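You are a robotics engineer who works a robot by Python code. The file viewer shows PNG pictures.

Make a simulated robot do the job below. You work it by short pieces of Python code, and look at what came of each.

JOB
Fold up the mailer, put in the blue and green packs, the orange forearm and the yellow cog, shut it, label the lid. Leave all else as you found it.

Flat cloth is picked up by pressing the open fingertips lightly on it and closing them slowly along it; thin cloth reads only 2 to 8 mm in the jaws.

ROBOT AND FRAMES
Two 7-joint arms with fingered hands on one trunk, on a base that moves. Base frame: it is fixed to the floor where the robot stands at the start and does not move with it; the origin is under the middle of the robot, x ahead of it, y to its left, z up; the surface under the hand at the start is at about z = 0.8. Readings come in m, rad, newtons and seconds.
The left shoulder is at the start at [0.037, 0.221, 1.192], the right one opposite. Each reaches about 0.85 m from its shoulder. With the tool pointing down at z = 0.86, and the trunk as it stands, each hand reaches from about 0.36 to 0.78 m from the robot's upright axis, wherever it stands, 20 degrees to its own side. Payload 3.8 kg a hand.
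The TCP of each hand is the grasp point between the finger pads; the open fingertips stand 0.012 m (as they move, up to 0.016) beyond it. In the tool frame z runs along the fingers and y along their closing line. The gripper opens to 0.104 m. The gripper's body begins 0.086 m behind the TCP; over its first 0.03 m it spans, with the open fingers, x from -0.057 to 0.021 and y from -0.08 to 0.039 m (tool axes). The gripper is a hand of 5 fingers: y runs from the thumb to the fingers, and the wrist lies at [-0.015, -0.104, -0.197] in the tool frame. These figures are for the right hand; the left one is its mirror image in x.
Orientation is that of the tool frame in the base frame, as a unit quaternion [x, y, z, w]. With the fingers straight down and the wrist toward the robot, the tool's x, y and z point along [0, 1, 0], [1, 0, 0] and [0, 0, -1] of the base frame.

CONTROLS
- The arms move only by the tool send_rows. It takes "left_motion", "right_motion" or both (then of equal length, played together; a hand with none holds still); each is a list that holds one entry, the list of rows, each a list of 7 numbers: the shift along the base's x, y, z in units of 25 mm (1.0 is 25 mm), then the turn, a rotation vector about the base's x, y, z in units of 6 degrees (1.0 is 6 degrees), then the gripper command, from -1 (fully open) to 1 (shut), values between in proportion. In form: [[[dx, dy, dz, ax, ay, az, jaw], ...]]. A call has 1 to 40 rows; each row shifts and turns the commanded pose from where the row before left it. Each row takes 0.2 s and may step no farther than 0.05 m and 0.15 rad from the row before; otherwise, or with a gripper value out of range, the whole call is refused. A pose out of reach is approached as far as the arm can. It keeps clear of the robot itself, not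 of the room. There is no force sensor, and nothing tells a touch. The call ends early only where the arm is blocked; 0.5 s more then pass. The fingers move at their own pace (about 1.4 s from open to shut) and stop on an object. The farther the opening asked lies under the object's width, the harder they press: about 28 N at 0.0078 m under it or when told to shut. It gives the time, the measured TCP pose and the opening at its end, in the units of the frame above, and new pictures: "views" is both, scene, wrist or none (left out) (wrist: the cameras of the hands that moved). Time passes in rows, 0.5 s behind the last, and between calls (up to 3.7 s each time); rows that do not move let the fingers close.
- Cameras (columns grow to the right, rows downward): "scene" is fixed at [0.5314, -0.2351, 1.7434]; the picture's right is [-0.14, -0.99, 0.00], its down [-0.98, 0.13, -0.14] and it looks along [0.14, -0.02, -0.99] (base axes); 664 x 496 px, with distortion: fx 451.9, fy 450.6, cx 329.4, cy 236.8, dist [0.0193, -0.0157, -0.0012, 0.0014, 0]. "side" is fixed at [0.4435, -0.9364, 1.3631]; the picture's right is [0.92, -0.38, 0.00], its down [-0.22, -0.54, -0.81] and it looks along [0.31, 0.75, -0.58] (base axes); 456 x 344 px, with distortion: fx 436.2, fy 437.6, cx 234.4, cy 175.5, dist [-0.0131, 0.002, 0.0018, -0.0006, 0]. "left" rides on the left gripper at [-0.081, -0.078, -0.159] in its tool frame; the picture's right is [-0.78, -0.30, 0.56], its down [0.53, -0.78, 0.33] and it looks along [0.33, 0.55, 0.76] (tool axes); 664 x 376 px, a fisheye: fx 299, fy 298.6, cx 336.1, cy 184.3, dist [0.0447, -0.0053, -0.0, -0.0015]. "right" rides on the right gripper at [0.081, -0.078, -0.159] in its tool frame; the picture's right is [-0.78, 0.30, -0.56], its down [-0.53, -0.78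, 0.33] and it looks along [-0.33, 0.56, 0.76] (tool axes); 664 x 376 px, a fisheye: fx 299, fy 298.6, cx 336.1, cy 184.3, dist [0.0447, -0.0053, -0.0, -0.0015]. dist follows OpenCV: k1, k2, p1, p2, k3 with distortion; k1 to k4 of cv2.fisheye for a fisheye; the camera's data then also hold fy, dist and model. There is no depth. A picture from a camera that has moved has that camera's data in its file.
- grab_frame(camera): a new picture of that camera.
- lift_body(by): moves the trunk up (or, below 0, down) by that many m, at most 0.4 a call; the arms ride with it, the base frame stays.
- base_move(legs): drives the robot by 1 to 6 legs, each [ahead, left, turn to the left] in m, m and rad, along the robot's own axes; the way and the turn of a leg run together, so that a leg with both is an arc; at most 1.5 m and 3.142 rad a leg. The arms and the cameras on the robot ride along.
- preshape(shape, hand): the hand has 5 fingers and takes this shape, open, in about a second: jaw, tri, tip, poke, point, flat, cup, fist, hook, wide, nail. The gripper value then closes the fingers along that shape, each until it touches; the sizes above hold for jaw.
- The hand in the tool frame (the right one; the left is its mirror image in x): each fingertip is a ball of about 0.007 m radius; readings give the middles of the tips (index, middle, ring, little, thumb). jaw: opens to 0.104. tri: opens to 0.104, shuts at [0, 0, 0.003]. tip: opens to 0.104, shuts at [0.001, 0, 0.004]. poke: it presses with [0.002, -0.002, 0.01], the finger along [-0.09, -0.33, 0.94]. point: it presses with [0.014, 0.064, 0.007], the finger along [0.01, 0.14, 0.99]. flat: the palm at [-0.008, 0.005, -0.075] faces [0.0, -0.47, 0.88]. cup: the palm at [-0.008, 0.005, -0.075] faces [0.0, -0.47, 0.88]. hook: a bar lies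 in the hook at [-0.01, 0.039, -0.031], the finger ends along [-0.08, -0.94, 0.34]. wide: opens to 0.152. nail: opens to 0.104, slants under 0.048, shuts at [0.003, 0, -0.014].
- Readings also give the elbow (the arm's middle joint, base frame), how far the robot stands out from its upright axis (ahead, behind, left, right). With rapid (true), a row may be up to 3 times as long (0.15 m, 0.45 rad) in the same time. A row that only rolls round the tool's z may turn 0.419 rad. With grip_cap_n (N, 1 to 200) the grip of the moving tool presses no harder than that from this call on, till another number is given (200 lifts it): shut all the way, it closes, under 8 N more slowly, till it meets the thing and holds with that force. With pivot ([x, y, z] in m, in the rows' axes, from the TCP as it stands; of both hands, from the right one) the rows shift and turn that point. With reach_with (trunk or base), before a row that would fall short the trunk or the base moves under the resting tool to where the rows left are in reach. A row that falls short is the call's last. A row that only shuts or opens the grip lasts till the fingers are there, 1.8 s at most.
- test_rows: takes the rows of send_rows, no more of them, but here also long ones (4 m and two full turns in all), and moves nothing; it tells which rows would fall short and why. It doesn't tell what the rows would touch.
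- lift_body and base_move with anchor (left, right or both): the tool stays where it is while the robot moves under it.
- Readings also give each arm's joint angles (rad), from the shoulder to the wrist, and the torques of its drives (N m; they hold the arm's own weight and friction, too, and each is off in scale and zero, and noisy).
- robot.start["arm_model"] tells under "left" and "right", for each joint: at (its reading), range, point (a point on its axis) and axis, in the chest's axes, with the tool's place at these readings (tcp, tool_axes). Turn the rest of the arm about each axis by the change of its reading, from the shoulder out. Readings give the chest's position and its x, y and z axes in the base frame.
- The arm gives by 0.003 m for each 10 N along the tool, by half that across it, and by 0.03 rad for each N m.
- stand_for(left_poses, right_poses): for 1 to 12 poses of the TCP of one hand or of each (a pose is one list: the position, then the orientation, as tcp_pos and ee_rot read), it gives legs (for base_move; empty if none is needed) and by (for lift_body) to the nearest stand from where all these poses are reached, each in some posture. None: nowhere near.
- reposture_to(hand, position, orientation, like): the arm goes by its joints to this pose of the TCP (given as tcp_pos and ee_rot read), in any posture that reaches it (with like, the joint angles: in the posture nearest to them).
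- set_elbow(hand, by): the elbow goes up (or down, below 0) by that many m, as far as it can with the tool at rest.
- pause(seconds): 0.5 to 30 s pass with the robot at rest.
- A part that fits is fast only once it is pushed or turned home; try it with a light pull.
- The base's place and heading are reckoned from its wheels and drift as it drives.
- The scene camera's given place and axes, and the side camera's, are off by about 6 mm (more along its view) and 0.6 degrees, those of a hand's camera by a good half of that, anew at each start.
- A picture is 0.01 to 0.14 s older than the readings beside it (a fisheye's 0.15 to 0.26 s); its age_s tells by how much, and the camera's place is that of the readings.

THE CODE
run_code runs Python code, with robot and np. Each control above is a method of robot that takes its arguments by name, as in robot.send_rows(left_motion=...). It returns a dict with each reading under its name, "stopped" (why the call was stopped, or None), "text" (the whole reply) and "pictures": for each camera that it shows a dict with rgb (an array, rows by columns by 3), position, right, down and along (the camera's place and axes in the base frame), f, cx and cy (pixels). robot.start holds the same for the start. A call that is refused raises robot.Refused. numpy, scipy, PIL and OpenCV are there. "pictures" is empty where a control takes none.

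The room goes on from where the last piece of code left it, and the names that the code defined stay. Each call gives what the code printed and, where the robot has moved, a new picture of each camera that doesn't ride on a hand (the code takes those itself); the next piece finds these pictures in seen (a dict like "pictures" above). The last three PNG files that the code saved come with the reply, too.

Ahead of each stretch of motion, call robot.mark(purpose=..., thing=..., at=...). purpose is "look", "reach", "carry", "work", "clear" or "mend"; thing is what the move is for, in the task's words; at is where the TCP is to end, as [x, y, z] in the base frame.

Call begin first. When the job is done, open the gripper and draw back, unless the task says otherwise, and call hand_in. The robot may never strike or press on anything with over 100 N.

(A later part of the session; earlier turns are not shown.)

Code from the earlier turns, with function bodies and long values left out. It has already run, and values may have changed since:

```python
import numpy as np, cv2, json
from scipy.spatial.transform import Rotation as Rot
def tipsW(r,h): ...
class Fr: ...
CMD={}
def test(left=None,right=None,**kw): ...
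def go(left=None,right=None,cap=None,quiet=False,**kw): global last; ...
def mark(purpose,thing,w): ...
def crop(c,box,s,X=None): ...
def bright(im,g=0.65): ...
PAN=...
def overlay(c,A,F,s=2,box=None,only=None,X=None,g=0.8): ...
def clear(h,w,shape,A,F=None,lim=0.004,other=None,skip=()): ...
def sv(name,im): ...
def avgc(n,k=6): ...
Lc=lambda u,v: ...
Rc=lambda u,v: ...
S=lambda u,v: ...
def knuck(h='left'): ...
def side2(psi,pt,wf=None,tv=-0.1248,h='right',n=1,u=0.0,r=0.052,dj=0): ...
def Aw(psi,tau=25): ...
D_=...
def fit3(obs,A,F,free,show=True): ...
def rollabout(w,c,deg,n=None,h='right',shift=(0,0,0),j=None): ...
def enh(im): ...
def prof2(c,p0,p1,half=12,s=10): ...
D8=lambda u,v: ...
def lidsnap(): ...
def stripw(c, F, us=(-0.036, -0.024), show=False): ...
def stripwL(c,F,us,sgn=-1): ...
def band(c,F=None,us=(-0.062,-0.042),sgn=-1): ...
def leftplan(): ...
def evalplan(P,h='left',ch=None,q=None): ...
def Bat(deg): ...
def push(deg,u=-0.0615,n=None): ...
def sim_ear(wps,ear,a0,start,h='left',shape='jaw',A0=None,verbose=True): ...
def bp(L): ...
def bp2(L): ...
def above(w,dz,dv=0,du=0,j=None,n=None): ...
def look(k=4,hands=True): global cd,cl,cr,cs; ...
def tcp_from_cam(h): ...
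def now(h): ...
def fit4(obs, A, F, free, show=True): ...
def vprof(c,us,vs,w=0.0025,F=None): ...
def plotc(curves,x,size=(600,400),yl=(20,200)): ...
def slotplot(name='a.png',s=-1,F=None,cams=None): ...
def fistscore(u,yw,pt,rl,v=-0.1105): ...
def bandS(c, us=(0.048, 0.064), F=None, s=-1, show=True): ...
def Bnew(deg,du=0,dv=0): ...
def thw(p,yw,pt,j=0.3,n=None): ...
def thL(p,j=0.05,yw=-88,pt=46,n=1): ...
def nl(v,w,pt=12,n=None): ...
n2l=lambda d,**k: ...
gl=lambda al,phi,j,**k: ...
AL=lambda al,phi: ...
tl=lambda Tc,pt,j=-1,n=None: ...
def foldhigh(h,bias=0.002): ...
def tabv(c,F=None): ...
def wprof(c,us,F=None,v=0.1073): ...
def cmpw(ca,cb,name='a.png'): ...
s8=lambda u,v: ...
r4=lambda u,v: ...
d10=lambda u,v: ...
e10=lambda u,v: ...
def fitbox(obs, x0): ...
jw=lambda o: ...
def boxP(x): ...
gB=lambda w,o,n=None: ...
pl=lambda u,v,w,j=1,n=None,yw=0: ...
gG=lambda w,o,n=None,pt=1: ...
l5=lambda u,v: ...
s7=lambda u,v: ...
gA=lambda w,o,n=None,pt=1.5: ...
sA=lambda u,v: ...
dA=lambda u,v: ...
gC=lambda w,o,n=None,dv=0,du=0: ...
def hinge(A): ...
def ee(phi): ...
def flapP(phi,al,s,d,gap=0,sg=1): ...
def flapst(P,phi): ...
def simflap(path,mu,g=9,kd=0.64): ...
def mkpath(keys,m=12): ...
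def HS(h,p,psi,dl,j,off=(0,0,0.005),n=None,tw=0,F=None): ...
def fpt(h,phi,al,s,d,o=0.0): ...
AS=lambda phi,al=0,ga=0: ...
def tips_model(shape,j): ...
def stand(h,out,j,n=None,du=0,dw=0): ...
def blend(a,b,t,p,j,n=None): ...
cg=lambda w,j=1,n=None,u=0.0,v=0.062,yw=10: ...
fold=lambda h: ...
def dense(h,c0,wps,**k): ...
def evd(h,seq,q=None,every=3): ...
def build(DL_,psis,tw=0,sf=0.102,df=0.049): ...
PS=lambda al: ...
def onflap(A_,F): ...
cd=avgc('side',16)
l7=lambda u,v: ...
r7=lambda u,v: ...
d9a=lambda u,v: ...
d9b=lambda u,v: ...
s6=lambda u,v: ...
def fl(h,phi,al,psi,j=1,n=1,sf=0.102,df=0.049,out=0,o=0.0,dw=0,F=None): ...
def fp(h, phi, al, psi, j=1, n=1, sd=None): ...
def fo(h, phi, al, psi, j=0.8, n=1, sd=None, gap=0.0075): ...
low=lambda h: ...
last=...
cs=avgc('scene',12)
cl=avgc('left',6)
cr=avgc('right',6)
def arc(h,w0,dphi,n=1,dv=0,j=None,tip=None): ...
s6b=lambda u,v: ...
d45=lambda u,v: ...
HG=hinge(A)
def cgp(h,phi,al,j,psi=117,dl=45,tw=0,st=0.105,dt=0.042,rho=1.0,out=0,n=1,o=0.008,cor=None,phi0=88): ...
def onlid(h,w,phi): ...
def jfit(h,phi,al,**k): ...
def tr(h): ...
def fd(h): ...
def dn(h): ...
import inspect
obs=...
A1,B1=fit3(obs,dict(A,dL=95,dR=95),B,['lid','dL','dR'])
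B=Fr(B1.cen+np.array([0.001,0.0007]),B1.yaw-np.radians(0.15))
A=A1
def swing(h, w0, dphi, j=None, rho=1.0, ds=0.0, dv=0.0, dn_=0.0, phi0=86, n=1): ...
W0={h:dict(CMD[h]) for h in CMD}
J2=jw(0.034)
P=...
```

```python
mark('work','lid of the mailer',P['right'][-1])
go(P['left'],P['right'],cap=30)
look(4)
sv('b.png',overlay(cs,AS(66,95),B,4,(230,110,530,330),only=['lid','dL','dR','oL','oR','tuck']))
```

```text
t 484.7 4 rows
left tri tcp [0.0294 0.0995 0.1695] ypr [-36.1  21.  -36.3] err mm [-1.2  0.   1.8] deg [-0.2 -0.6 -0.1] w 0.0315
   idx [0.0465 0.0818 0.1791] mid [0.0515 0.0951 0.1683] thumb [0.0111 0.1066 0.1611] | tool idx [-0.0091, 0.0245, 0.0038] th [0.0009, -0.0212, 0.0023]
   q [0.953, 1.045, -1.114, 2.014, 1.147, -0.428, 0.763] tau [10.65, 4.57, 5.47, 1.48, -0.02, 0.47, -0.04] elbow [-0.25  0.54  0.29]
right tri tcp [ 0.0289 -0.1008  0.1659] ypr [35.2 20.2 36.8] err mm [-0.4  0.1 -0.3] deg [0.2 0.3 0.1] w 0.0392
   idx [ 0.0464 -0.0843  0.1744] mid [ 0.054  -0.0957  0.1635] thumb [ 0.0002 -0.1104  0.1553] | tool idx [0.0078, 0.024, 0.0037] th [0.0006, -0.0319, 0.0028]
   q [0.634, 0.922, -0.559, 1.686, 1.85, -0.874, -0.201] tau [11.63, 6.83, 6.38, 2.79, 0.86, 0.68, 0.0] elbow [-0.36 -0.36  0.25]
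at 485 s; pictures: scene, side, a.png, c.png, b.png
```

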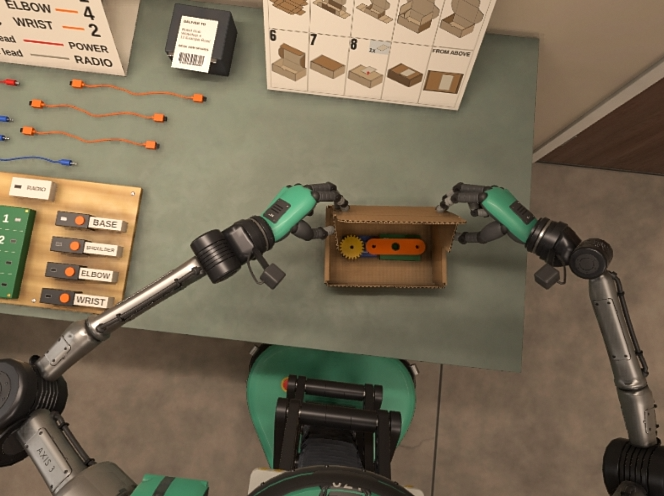

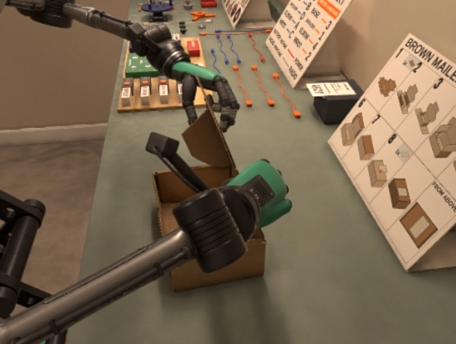

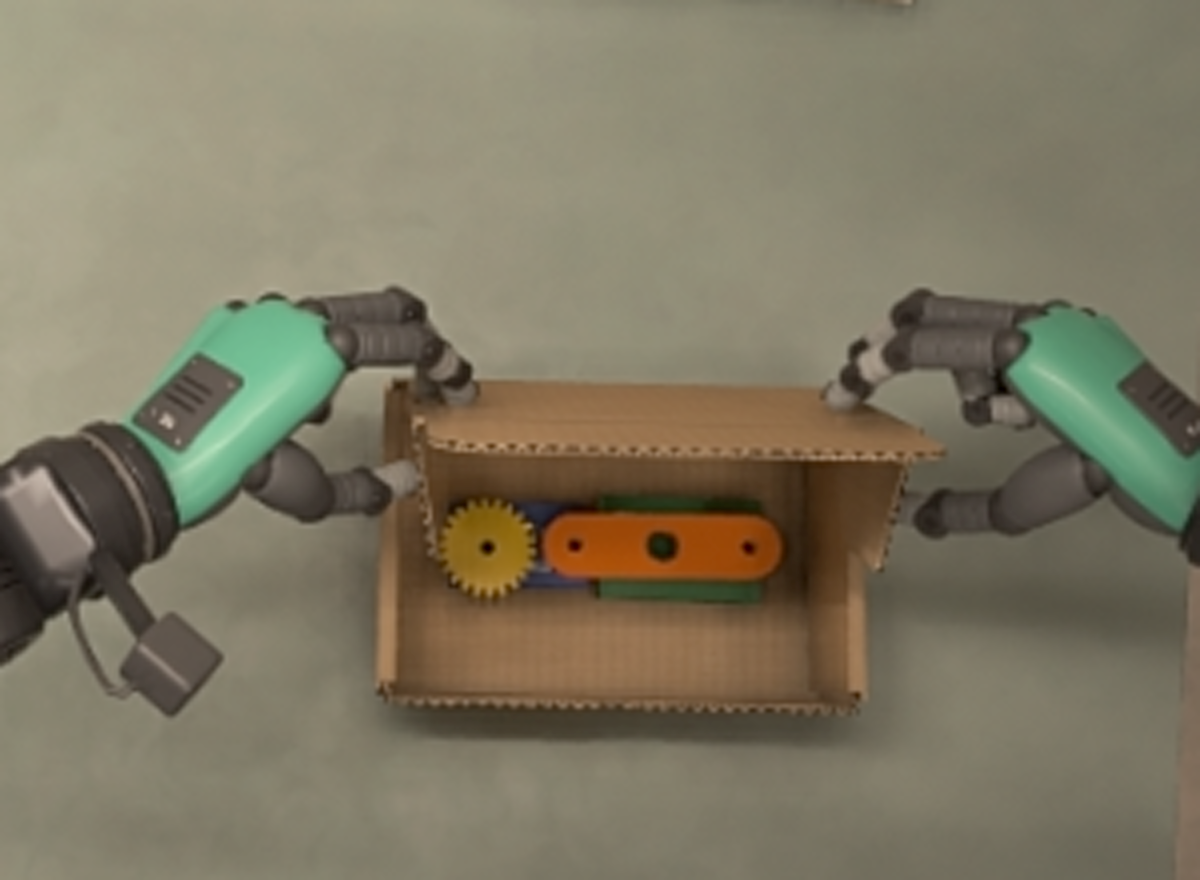

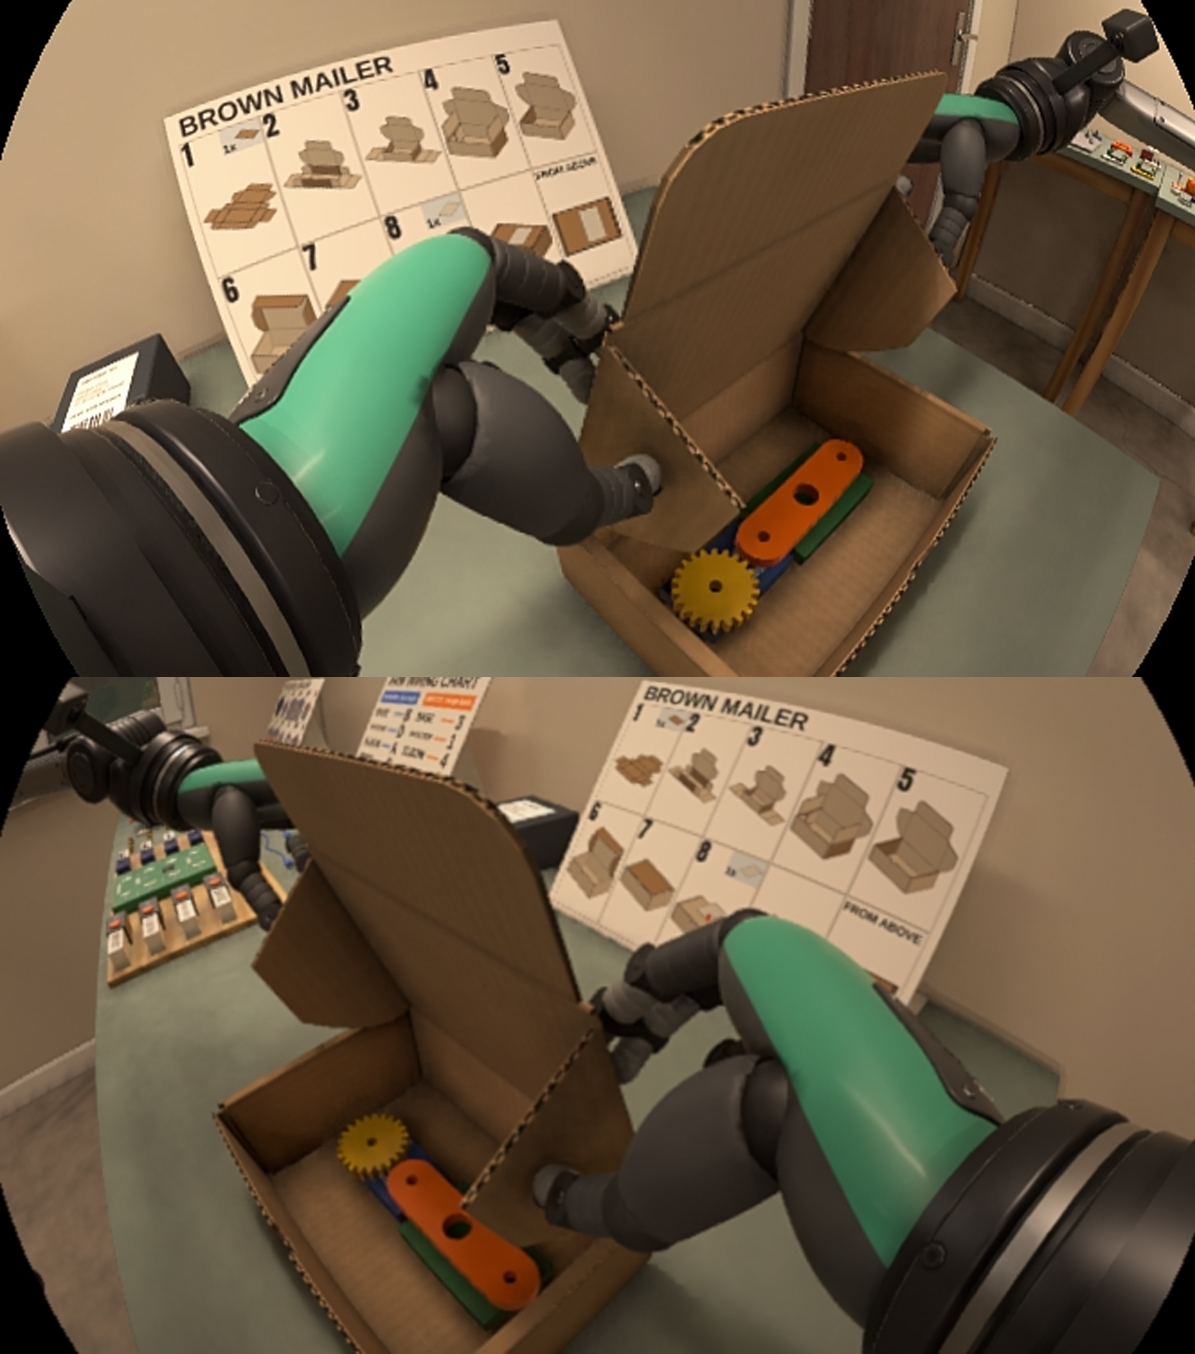

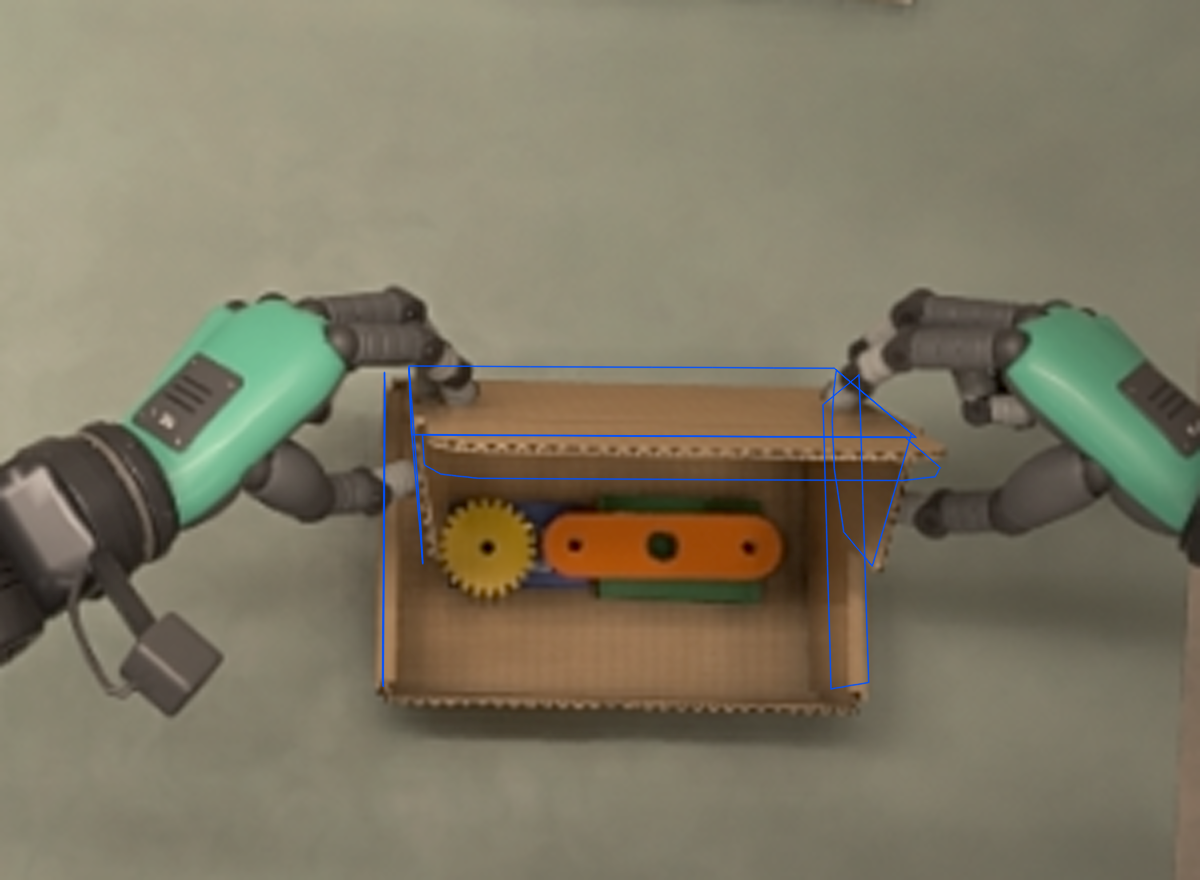

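```python
obs=[(cs,'dL',(0.2645,0.17),S(434,556)),(cs,'dR',(0.2645,-0.17),S(884,570)),(cs,'lid',(0.293,0.1045),S(419,420)),
(cl,'dL',(0.2645,0.17),Lc(744,507)),(cl,'lid',(0.293,0.1045),Lc(617,326)),(cl,'dR',(0.2645,-0.17),Lc(955,291)),(cl,'oR',(-0.0755,-0.191),Lc(993,431)),
(cr,'dR',(0.2645,-0.17),Rc(463,1203)),(cr,'lid',(0.293,-0.1045),Rc(591,1008)),(cr,'dL',(0.2645,0.17),Rc(254,966)),(cr,'oL',(-0.0755,0.191),Rc(218,1106)),
(cs,'oL',(-0.0755,0.191),S(379,693)),(cs,'oR',(-0.0755,-0.191),S(866,697)),(cs,'oL',(0.0755,0.191),S(386,383))]
A1,B1=fit3(obs,dict(A,dL=95,dR=95),B,['lid','dL','dR'])
print(B.b(np.r_[B1.cen,0.799]), 'phi',180-A1['back']-A1['lid'])
cl=avgc('left',10); cr=avgc('right',10)
sv('a.png',np.hstack([bright(crop(cl,(420,140,560,280),6),0.6),bright(crop(cr,(110,140,250,280),6),0.6)]))
sv('b.png',np.hstack([overlay(cl,A1,B1,6,(420,140,560,280),g=0.6),overlay(cr,A1,B1,6,(110,140,250,280),g=0.6)]))
sv('c.png',np.hstack([bright(crop(cl,(290,230,430,370),6),0.6),bright(crop(cr,(240,230,380,370),6),0.6)]))
for h in ('left','right'):
    T=B1.b(tipsW(last,h)); e1,e2=ee(180-A1['back']-A1['lid']); q=T[:,[0,2]]-HG; print(h,np.c_[q@e1,T[:,1],q@e2][[0,1,4]].round(4).tolist())
```

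```text
cen [ 0.6218 -0.3584] yaw -8.91 {'lid': 22.6, 'dL': 99.0, 'dR': 95.8} res [ 0.3 -0.6 -1.6 -1.4 -0.9 -1.4  0.  -0.2 -3.5  3.4  0.7 -0.3 -0.3  1.2 -0.7  1.1  3.4  2.4 -1.3  0.2 -1.3  1.8  0.7 -0.9  0.7  0.8  0.7 -0.3]
[-0.0069 -0.0012  0.    ] phi 71.36533897232303
left [[0.1069, 0.0839, -0.0077], [0.0951, 0.0973, -0.0088], [0.1012, 0.1081, 0.0319]]
right [[0.1016, -0.0822, -0.0087], [0.0887, -0.0935, -0.0126], [0.0981, -0.1091, 0.0407]]
at 485 s; pictures: a.png, b.png, c.png
```

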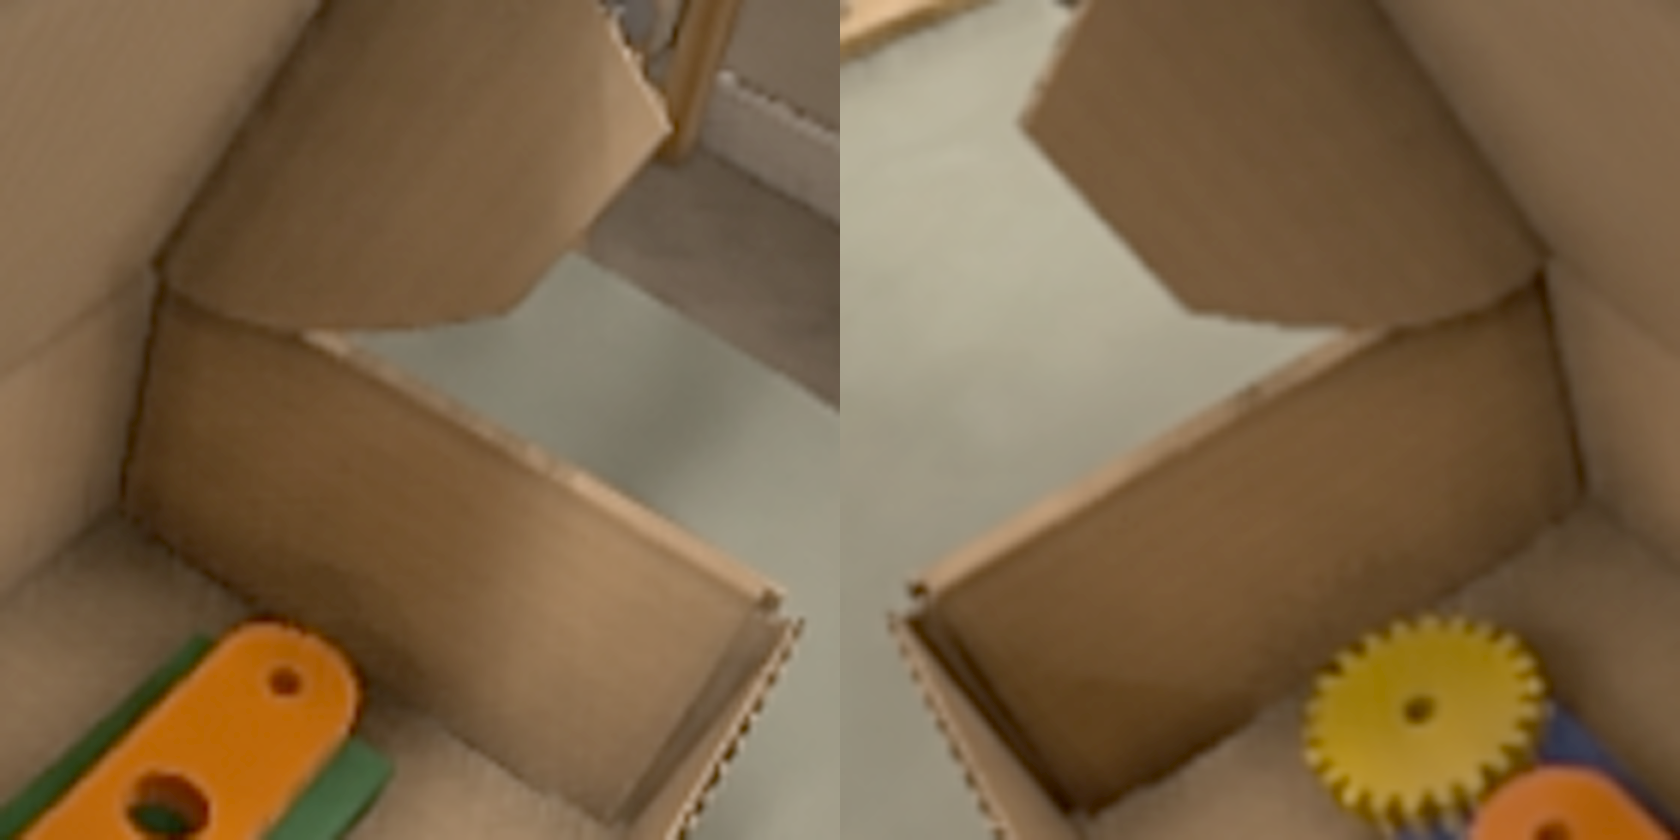

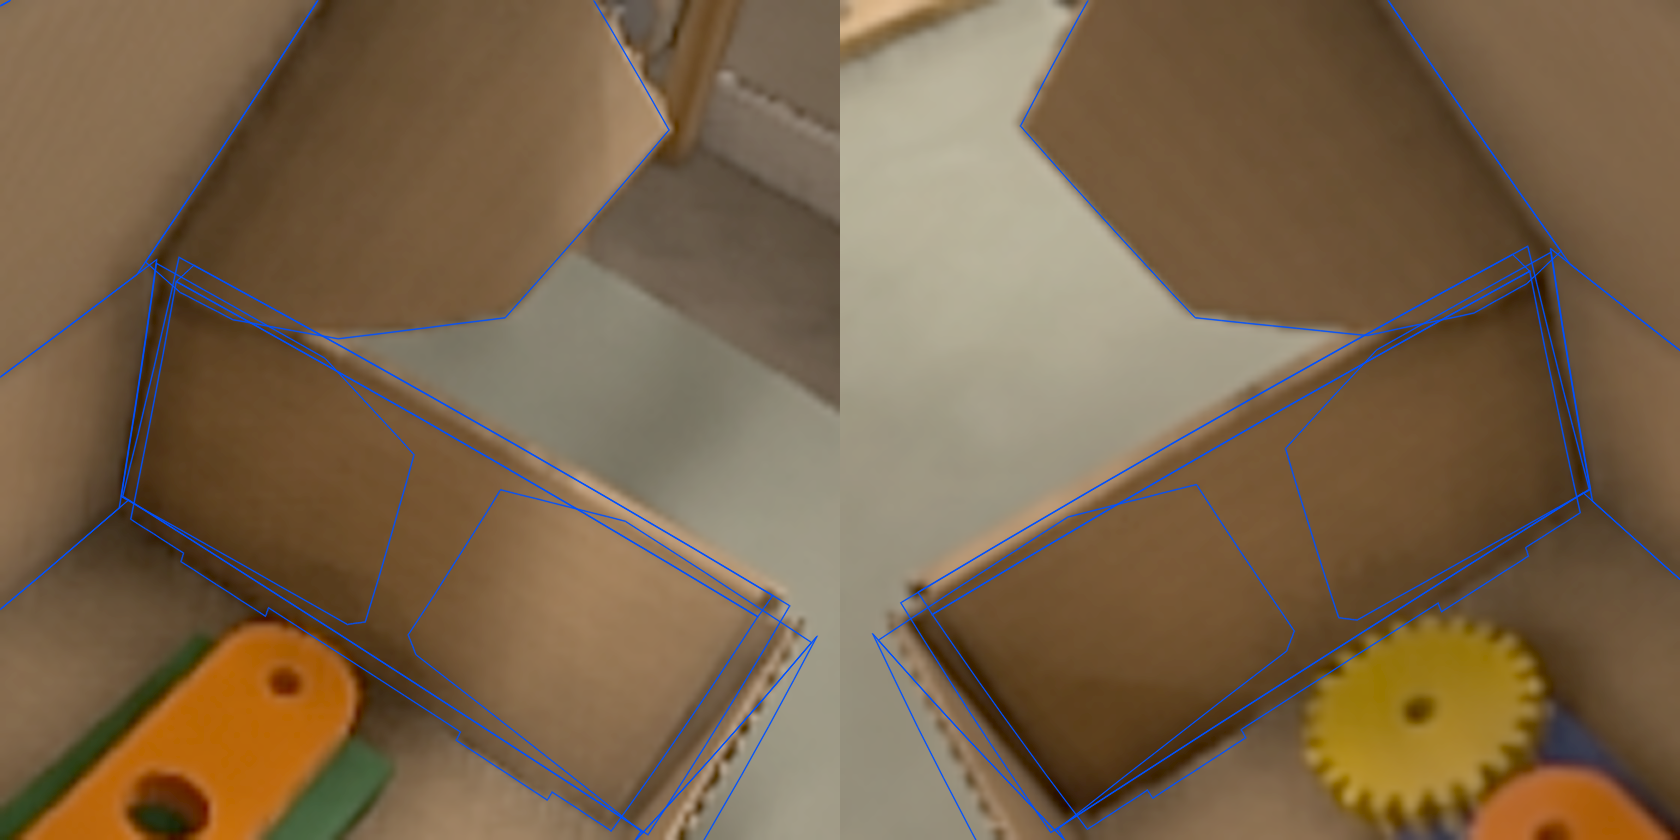

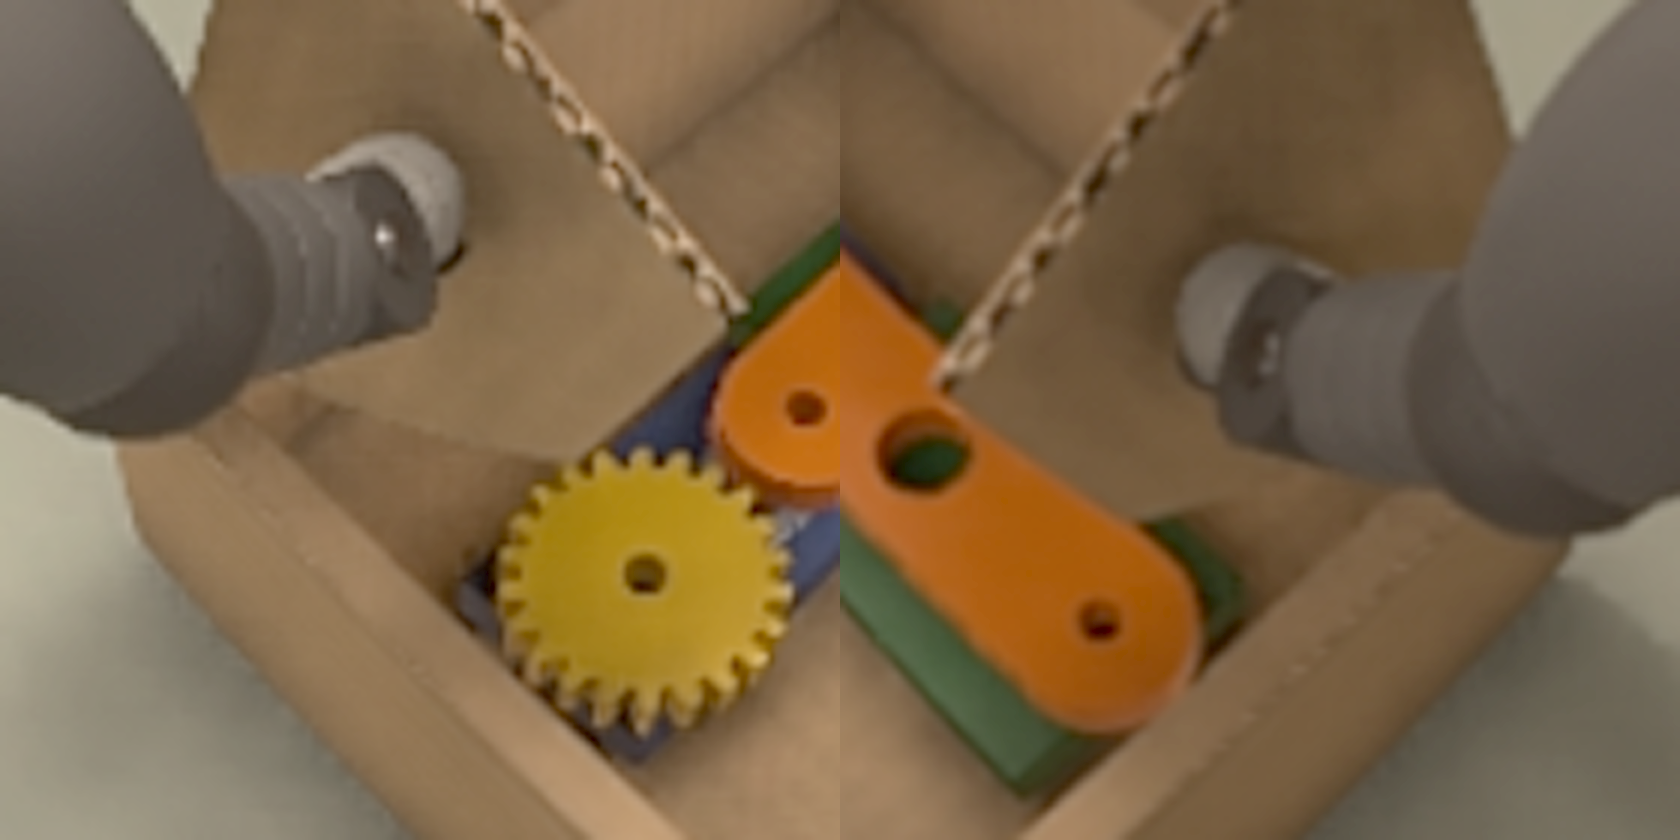

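```python
B=B1; A=A1; PH0=71.4
W0={h:dict(CMD[h]) for h in CMD}
def mk(h,dl,rho,ds,dv=0.0):
    out=[]
    d0=onlid(h,W0[h],PH0)[:,2].min()
    for d,s_ in zip(dl,ds):
        w=swing(h,W0[h],d,rho=rho,ds=s_,phi0=PH0,dv=dv); e=onlid(h,w,PH0-d)[:,2].min()-d0
        out.append(swing(h,W0[h],d,rho=rho,ds=s_,dn_=e,phi0=PH0,dv=dv))
    return out
DL=(4,9,15,22,29.5); DS=(-0.002,-0.003,-0.003,-0.002,-0.001)
P={h:mk(h,DL,0.5,DS) for h in W0}
for h in P:
    print(h,onlid(h,W0[h],PH0).round(4).tolist())
    for d,w in zip(DL,P[h]): print('  ',onlid(h,w,PH0-d).round(4).tolist(),B.b(w['p']+w['R']@(tips_model('tri',w['j'])[4]*[1 if h=='right' else -1,1,1])),clear(h,w,'tri',AS(PH0-d,96)))
test(P['left'],P['right'])
```

```text
left [[0.1029, 0.0834, 0.0072], [0.0911, 0.0945, 0.0112]]
   [[0.0994, 0.0834, 0.0072], [0.0874, 0.0945, 0.0108]] [0.0084 0.1081 0.1514] ['lid:idxT -1', 'dL:thT -2']
   [[0.0965, 0.0834, 0.0072], [0.0844, 0.0945, 0.0103]] [0.0025 0.1081 0.1441] ['lid:idxT -1', 'dL:thT -2']
   [[0.0943, 0.0834, 0.0072], [0.082, 0.0945, 0.0097]] [-0.0043  0.1081  0.1357] ['lid:idxT -1', 'dL:thT -2']
   [[0.0927, 0.0834, 0.0072], [0.0803, 0.0945, 0.0089]] [-0.0115  0.1081  0.126 ] ['lid:idxT -1', 'dL:thT -2']
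   [[0.0909, 0.0834, 0.0072], [0.0784, 0.0945, 0.0081]] [-0.0178  0.1081  0.1148] ['lid:idxT -1', 'dL:thT -2']
right [[0.101, 0.0808, 0.0081], [0.0891, 0.0917, 0.0124]]
   [[0.0975, 0.0808, 0.0081], [0.0854, 0.0917, 0.012]] [ 0.0107 -0.1065  0.15  ] ['lid:idxT -0', 'dR:thT -4']
   [[0.0947, 0.0808, 0.0081], [0.0824, 0.0917, 0.0115]] [ 0.0048 -0.1065  0.1428] ['lid:idxT -0', 'dR:thT -4']
   [[0.0925, 0.0808, 0.0081], [0.08, 0.0917, 0.0108]] [-0.0018 -0.1065  0.1348] ['lid:idxT -0', 'dR:thT -4']
   [[0.0909, 0.0808, 0.0081], [0.0783, 0.0917, 0.0101]] [-0.009  -0.1065  0.1254] ['lid:idxT -0', 'dR:thT -4']
   [[0.0891, 0.0808, 0.0081], [0.0765, 0.0917, 0.0093]] [-0.0152 -0.1065  0.1144] ['lid:idxT -0', 'dR:thT -4']
5 rows: every row is in reach
left fingertips at the last pose, as now bent (base frame): [[0.648, -0.278, 0.941], [0.659, -0.267, 0.932], [0.646, -0.201, 0.958], [0.653, -0.19, 0.957], [0.622, -0.249, 0.914]]
right fingertips at the last pose, as now bent (base frame): [[0.625, -0.441, 0.94], [0.634, -0.454, 0.932], [0.602, -0.511, 0.953], [0.605, -0.524, 0.952], [0.586, -0.462, 0.91]]
at 485 s; pictures: scene, side
```

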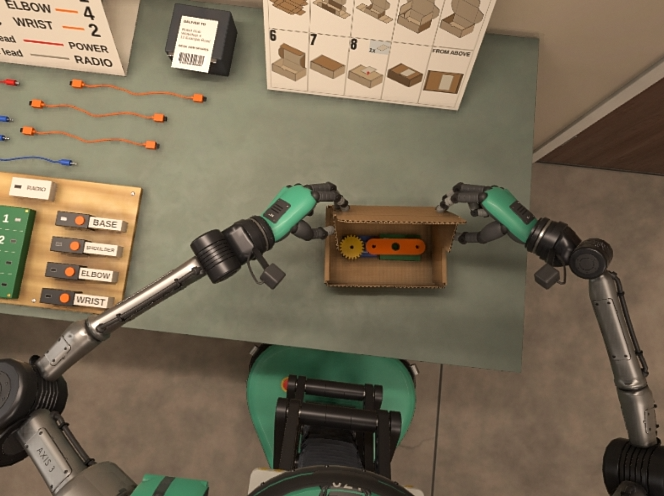

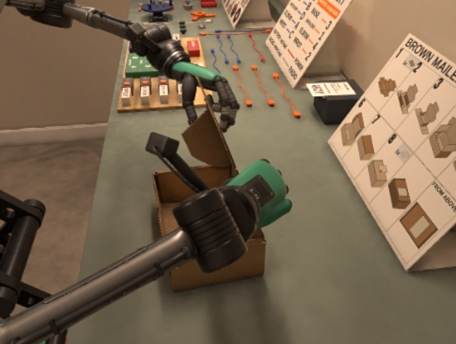

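```python
mark('work','lid of the mailer',P['right'][1])
go(P['left'][:2],P['right'][:2],cap=30)
look(4)
sv('b.png',np.hstack([overlay(cl,AS(62.4,97),B,4,(360,60,580,330),g=0.6,only=['lid','dL','dR','oL','oR','tuck']),overlay(cr,AS(62.4,97),B,4,(90,60,310,330),g=0.6,only=['lid','dL','dR','oL','oR','tuck'])]))
```

```text
t 485.9 2 rows
left tri tcp [0.0226 0.1017 0.1535] ypr [-37.5  25.  -33.7] err mm [-1.5  0.5 -1.9] deg [-0.1 -0.2 -0.2] w 0.0323
   idx [0.0393 0.0843 0.1643] mid [0.0467 0.0968 0.1539] thumb [0.0026 0.109  0.1422] | tool idx [-0.0091, 0.0245, 0.0038] th [0.0009, -0.0239, 0.0032]
   q [0.859, 1.063, -1.089, 2.059, 0.962, -0.363, 0.836] tau [10.85, 3.84, 6.34, 1.7, -0.12, 0.87, 0.05] elbow [-0.26  0.54  0.29]
right tri tcp [ 0.0251 -0.0977  0.1547] ypr [39.1 25.3 34. ] err mm [-1.2  1.4  0.5] deg [ 0.5 -0.3  0.1] w 0.0294
   idx [ 0.037  -0.0822  0.1643] mid [ 0.045  -0.094   0.1536] thumb [ 0.0058 -0.1048  0.1448] | tool idx [0.0091, 0.0195, 0.0032] th [0.0, -0.0227, 0.0025]
   q [0.517, 0.948, -0.503, 1.749, 1.883, -0.789, -0.312] tau [8.93, 8.21, 4.95, 2.77, 0.55, 0.2, -0.14] elbow [-0.37 -0.36  0.24]
at 486 s; pictures: scene, side, a.png, c.png, b.png
```

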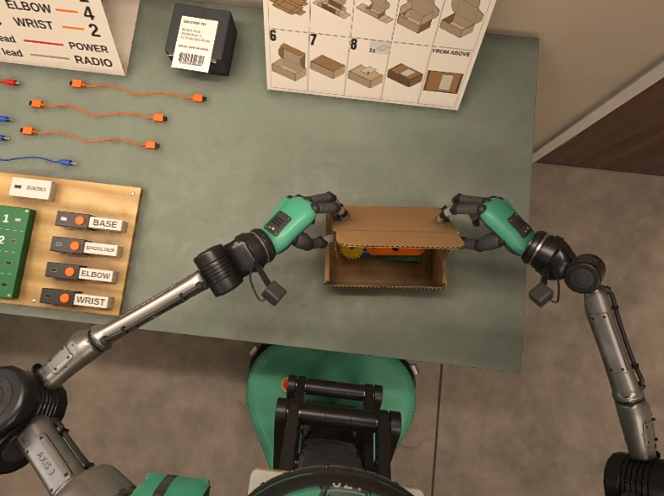

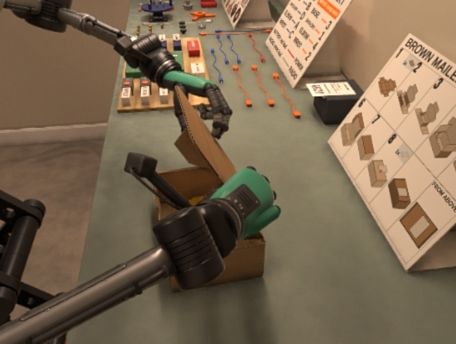

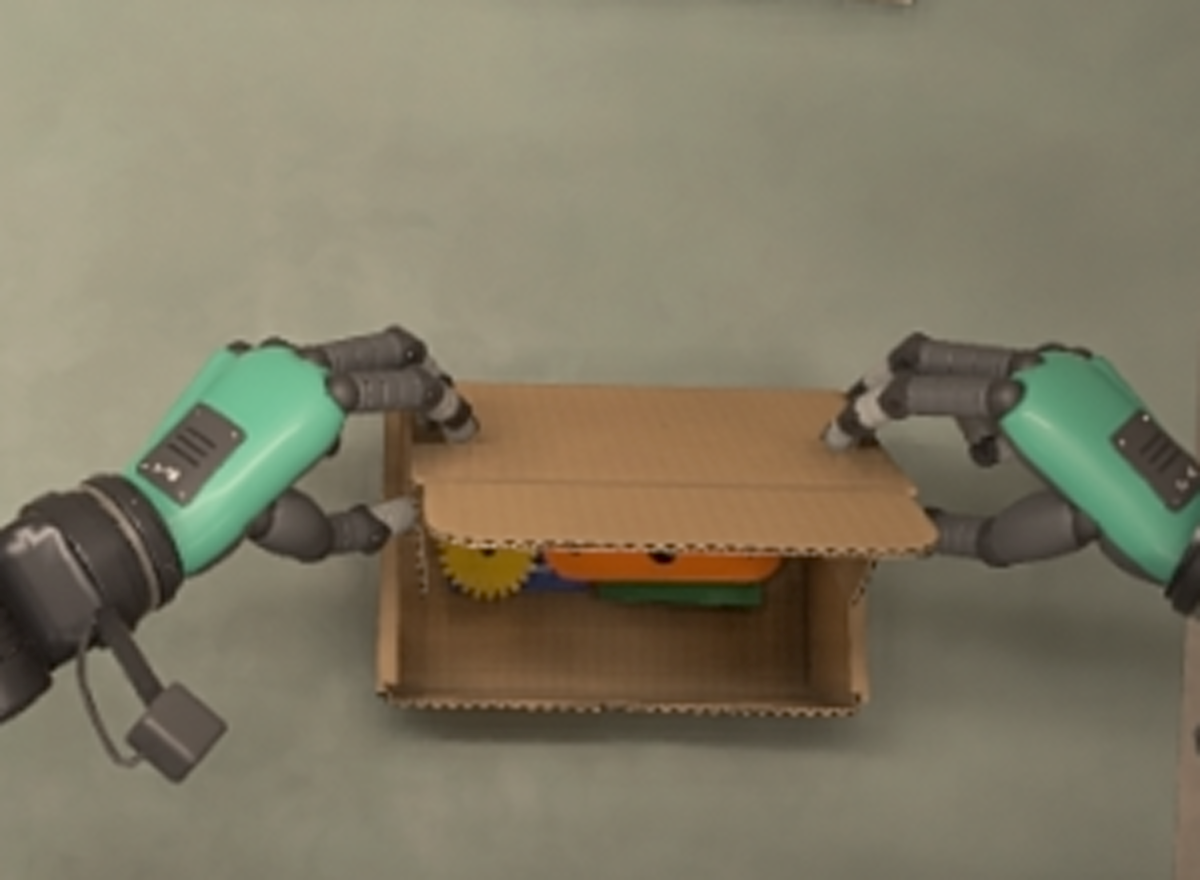

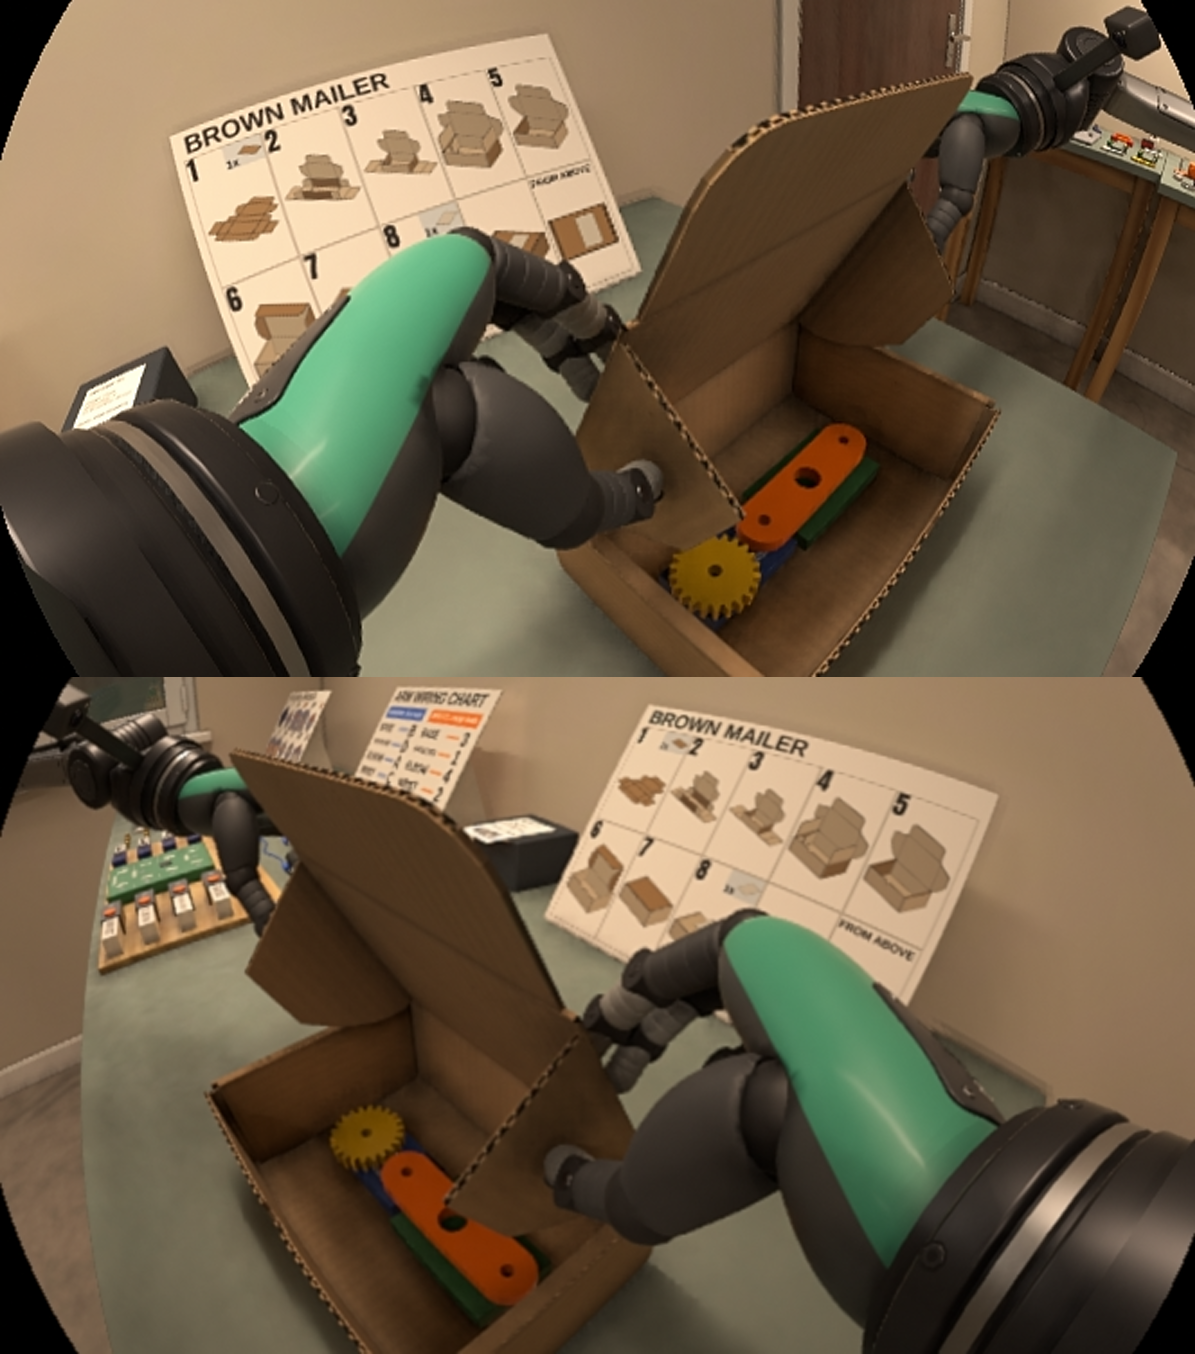

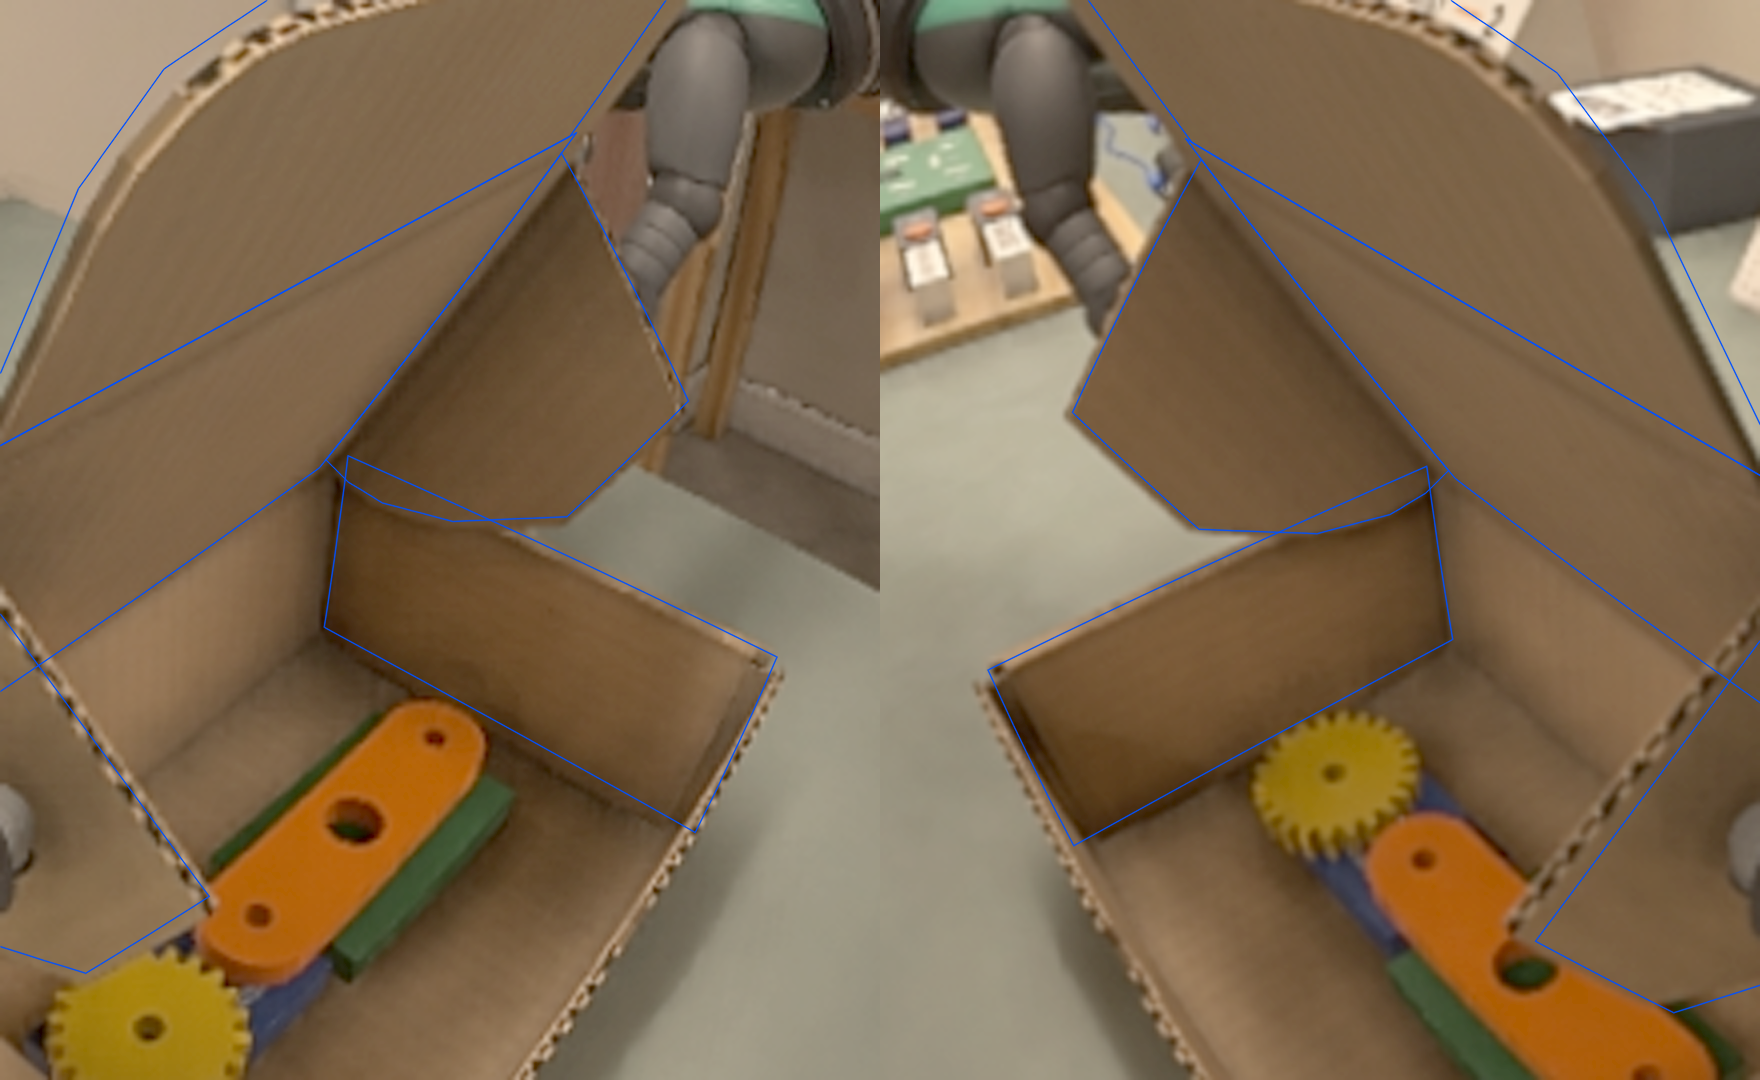

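```python
DL2=(15,21.5,28); DS2=(-0.002,-0.0005,0.001)
P2={'left':mk('left',DL2,0.5,DS2,dv=0.0),'right':mk('right',DL2,0.5,DS2,dv=-0.003)}
mark('work','lid of the mailer',P2['right'][-1])
go(P2['left'],P2['right'],cap=30)
look(4)
sv('b.png',np.hstack([overlay(cl,AS(42,97),B,4,(360,40,600,330),g=0.6,only=['lid','dL','dR','oL','oR','tuck']),overlay(cr,AS(42,97),B,4,(70,40,310,330),g=0.6,only=['lid','dL','dR','oL','oR','tuck'])]))
```

```text
t 486.9 3 rows
left tri tcp [-0.0021  0.1019  0.1334] ypr [-41.8  33.3 -27.7] err mm [-3.3  0.6  0. ] deg [-0.  -0.  -0.3] w 0.0327
   idx [0.0125 0.0844 0.1467] mid [0.0216 0.0969 0.1377] thumb [-0.021   0.111   0.1181] | tool idx [-0.0091, 0.0245, 0.0038] th [0.0019, -0.0258, 0.0025]
   q [0.564, 1.054, -0.927, 2.133, 0.52, -0.272, 0.991] tau [9.68, 4.53, 6.32, 3.95, -0.21, 1.18, 0.19] elbow [-0.3   0.55  0.25]
right tri tcp [ 0.0022 -0.1024  0.1326] ypr [43.  33.3 27.8] err mm [-1.4 -0.3 -0.3] deg [ 0.3 -0.  -0.1] w 0.0295
   idx [ 0.0147 -0.0858  0.1441] mid [ 0.0232 -0.0975  0.1357] thumb [-0.0167 -0.11    0.1202] | tool idx [0.0086, 0.0217, 0.0042] th [0.0007, -0.0238, 0.0016]
   q [0.284, 0.976, -0.386, 1.834, 2.0, -0.654, -0.604] tau [7.94, 9.12, 5.14, 2.93, 0.48, 0.11, -0.11] elbow [-0.42 -0.37  0.23]
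at 487 s; pictures: scene, side, a.png, c.png, b.png
```

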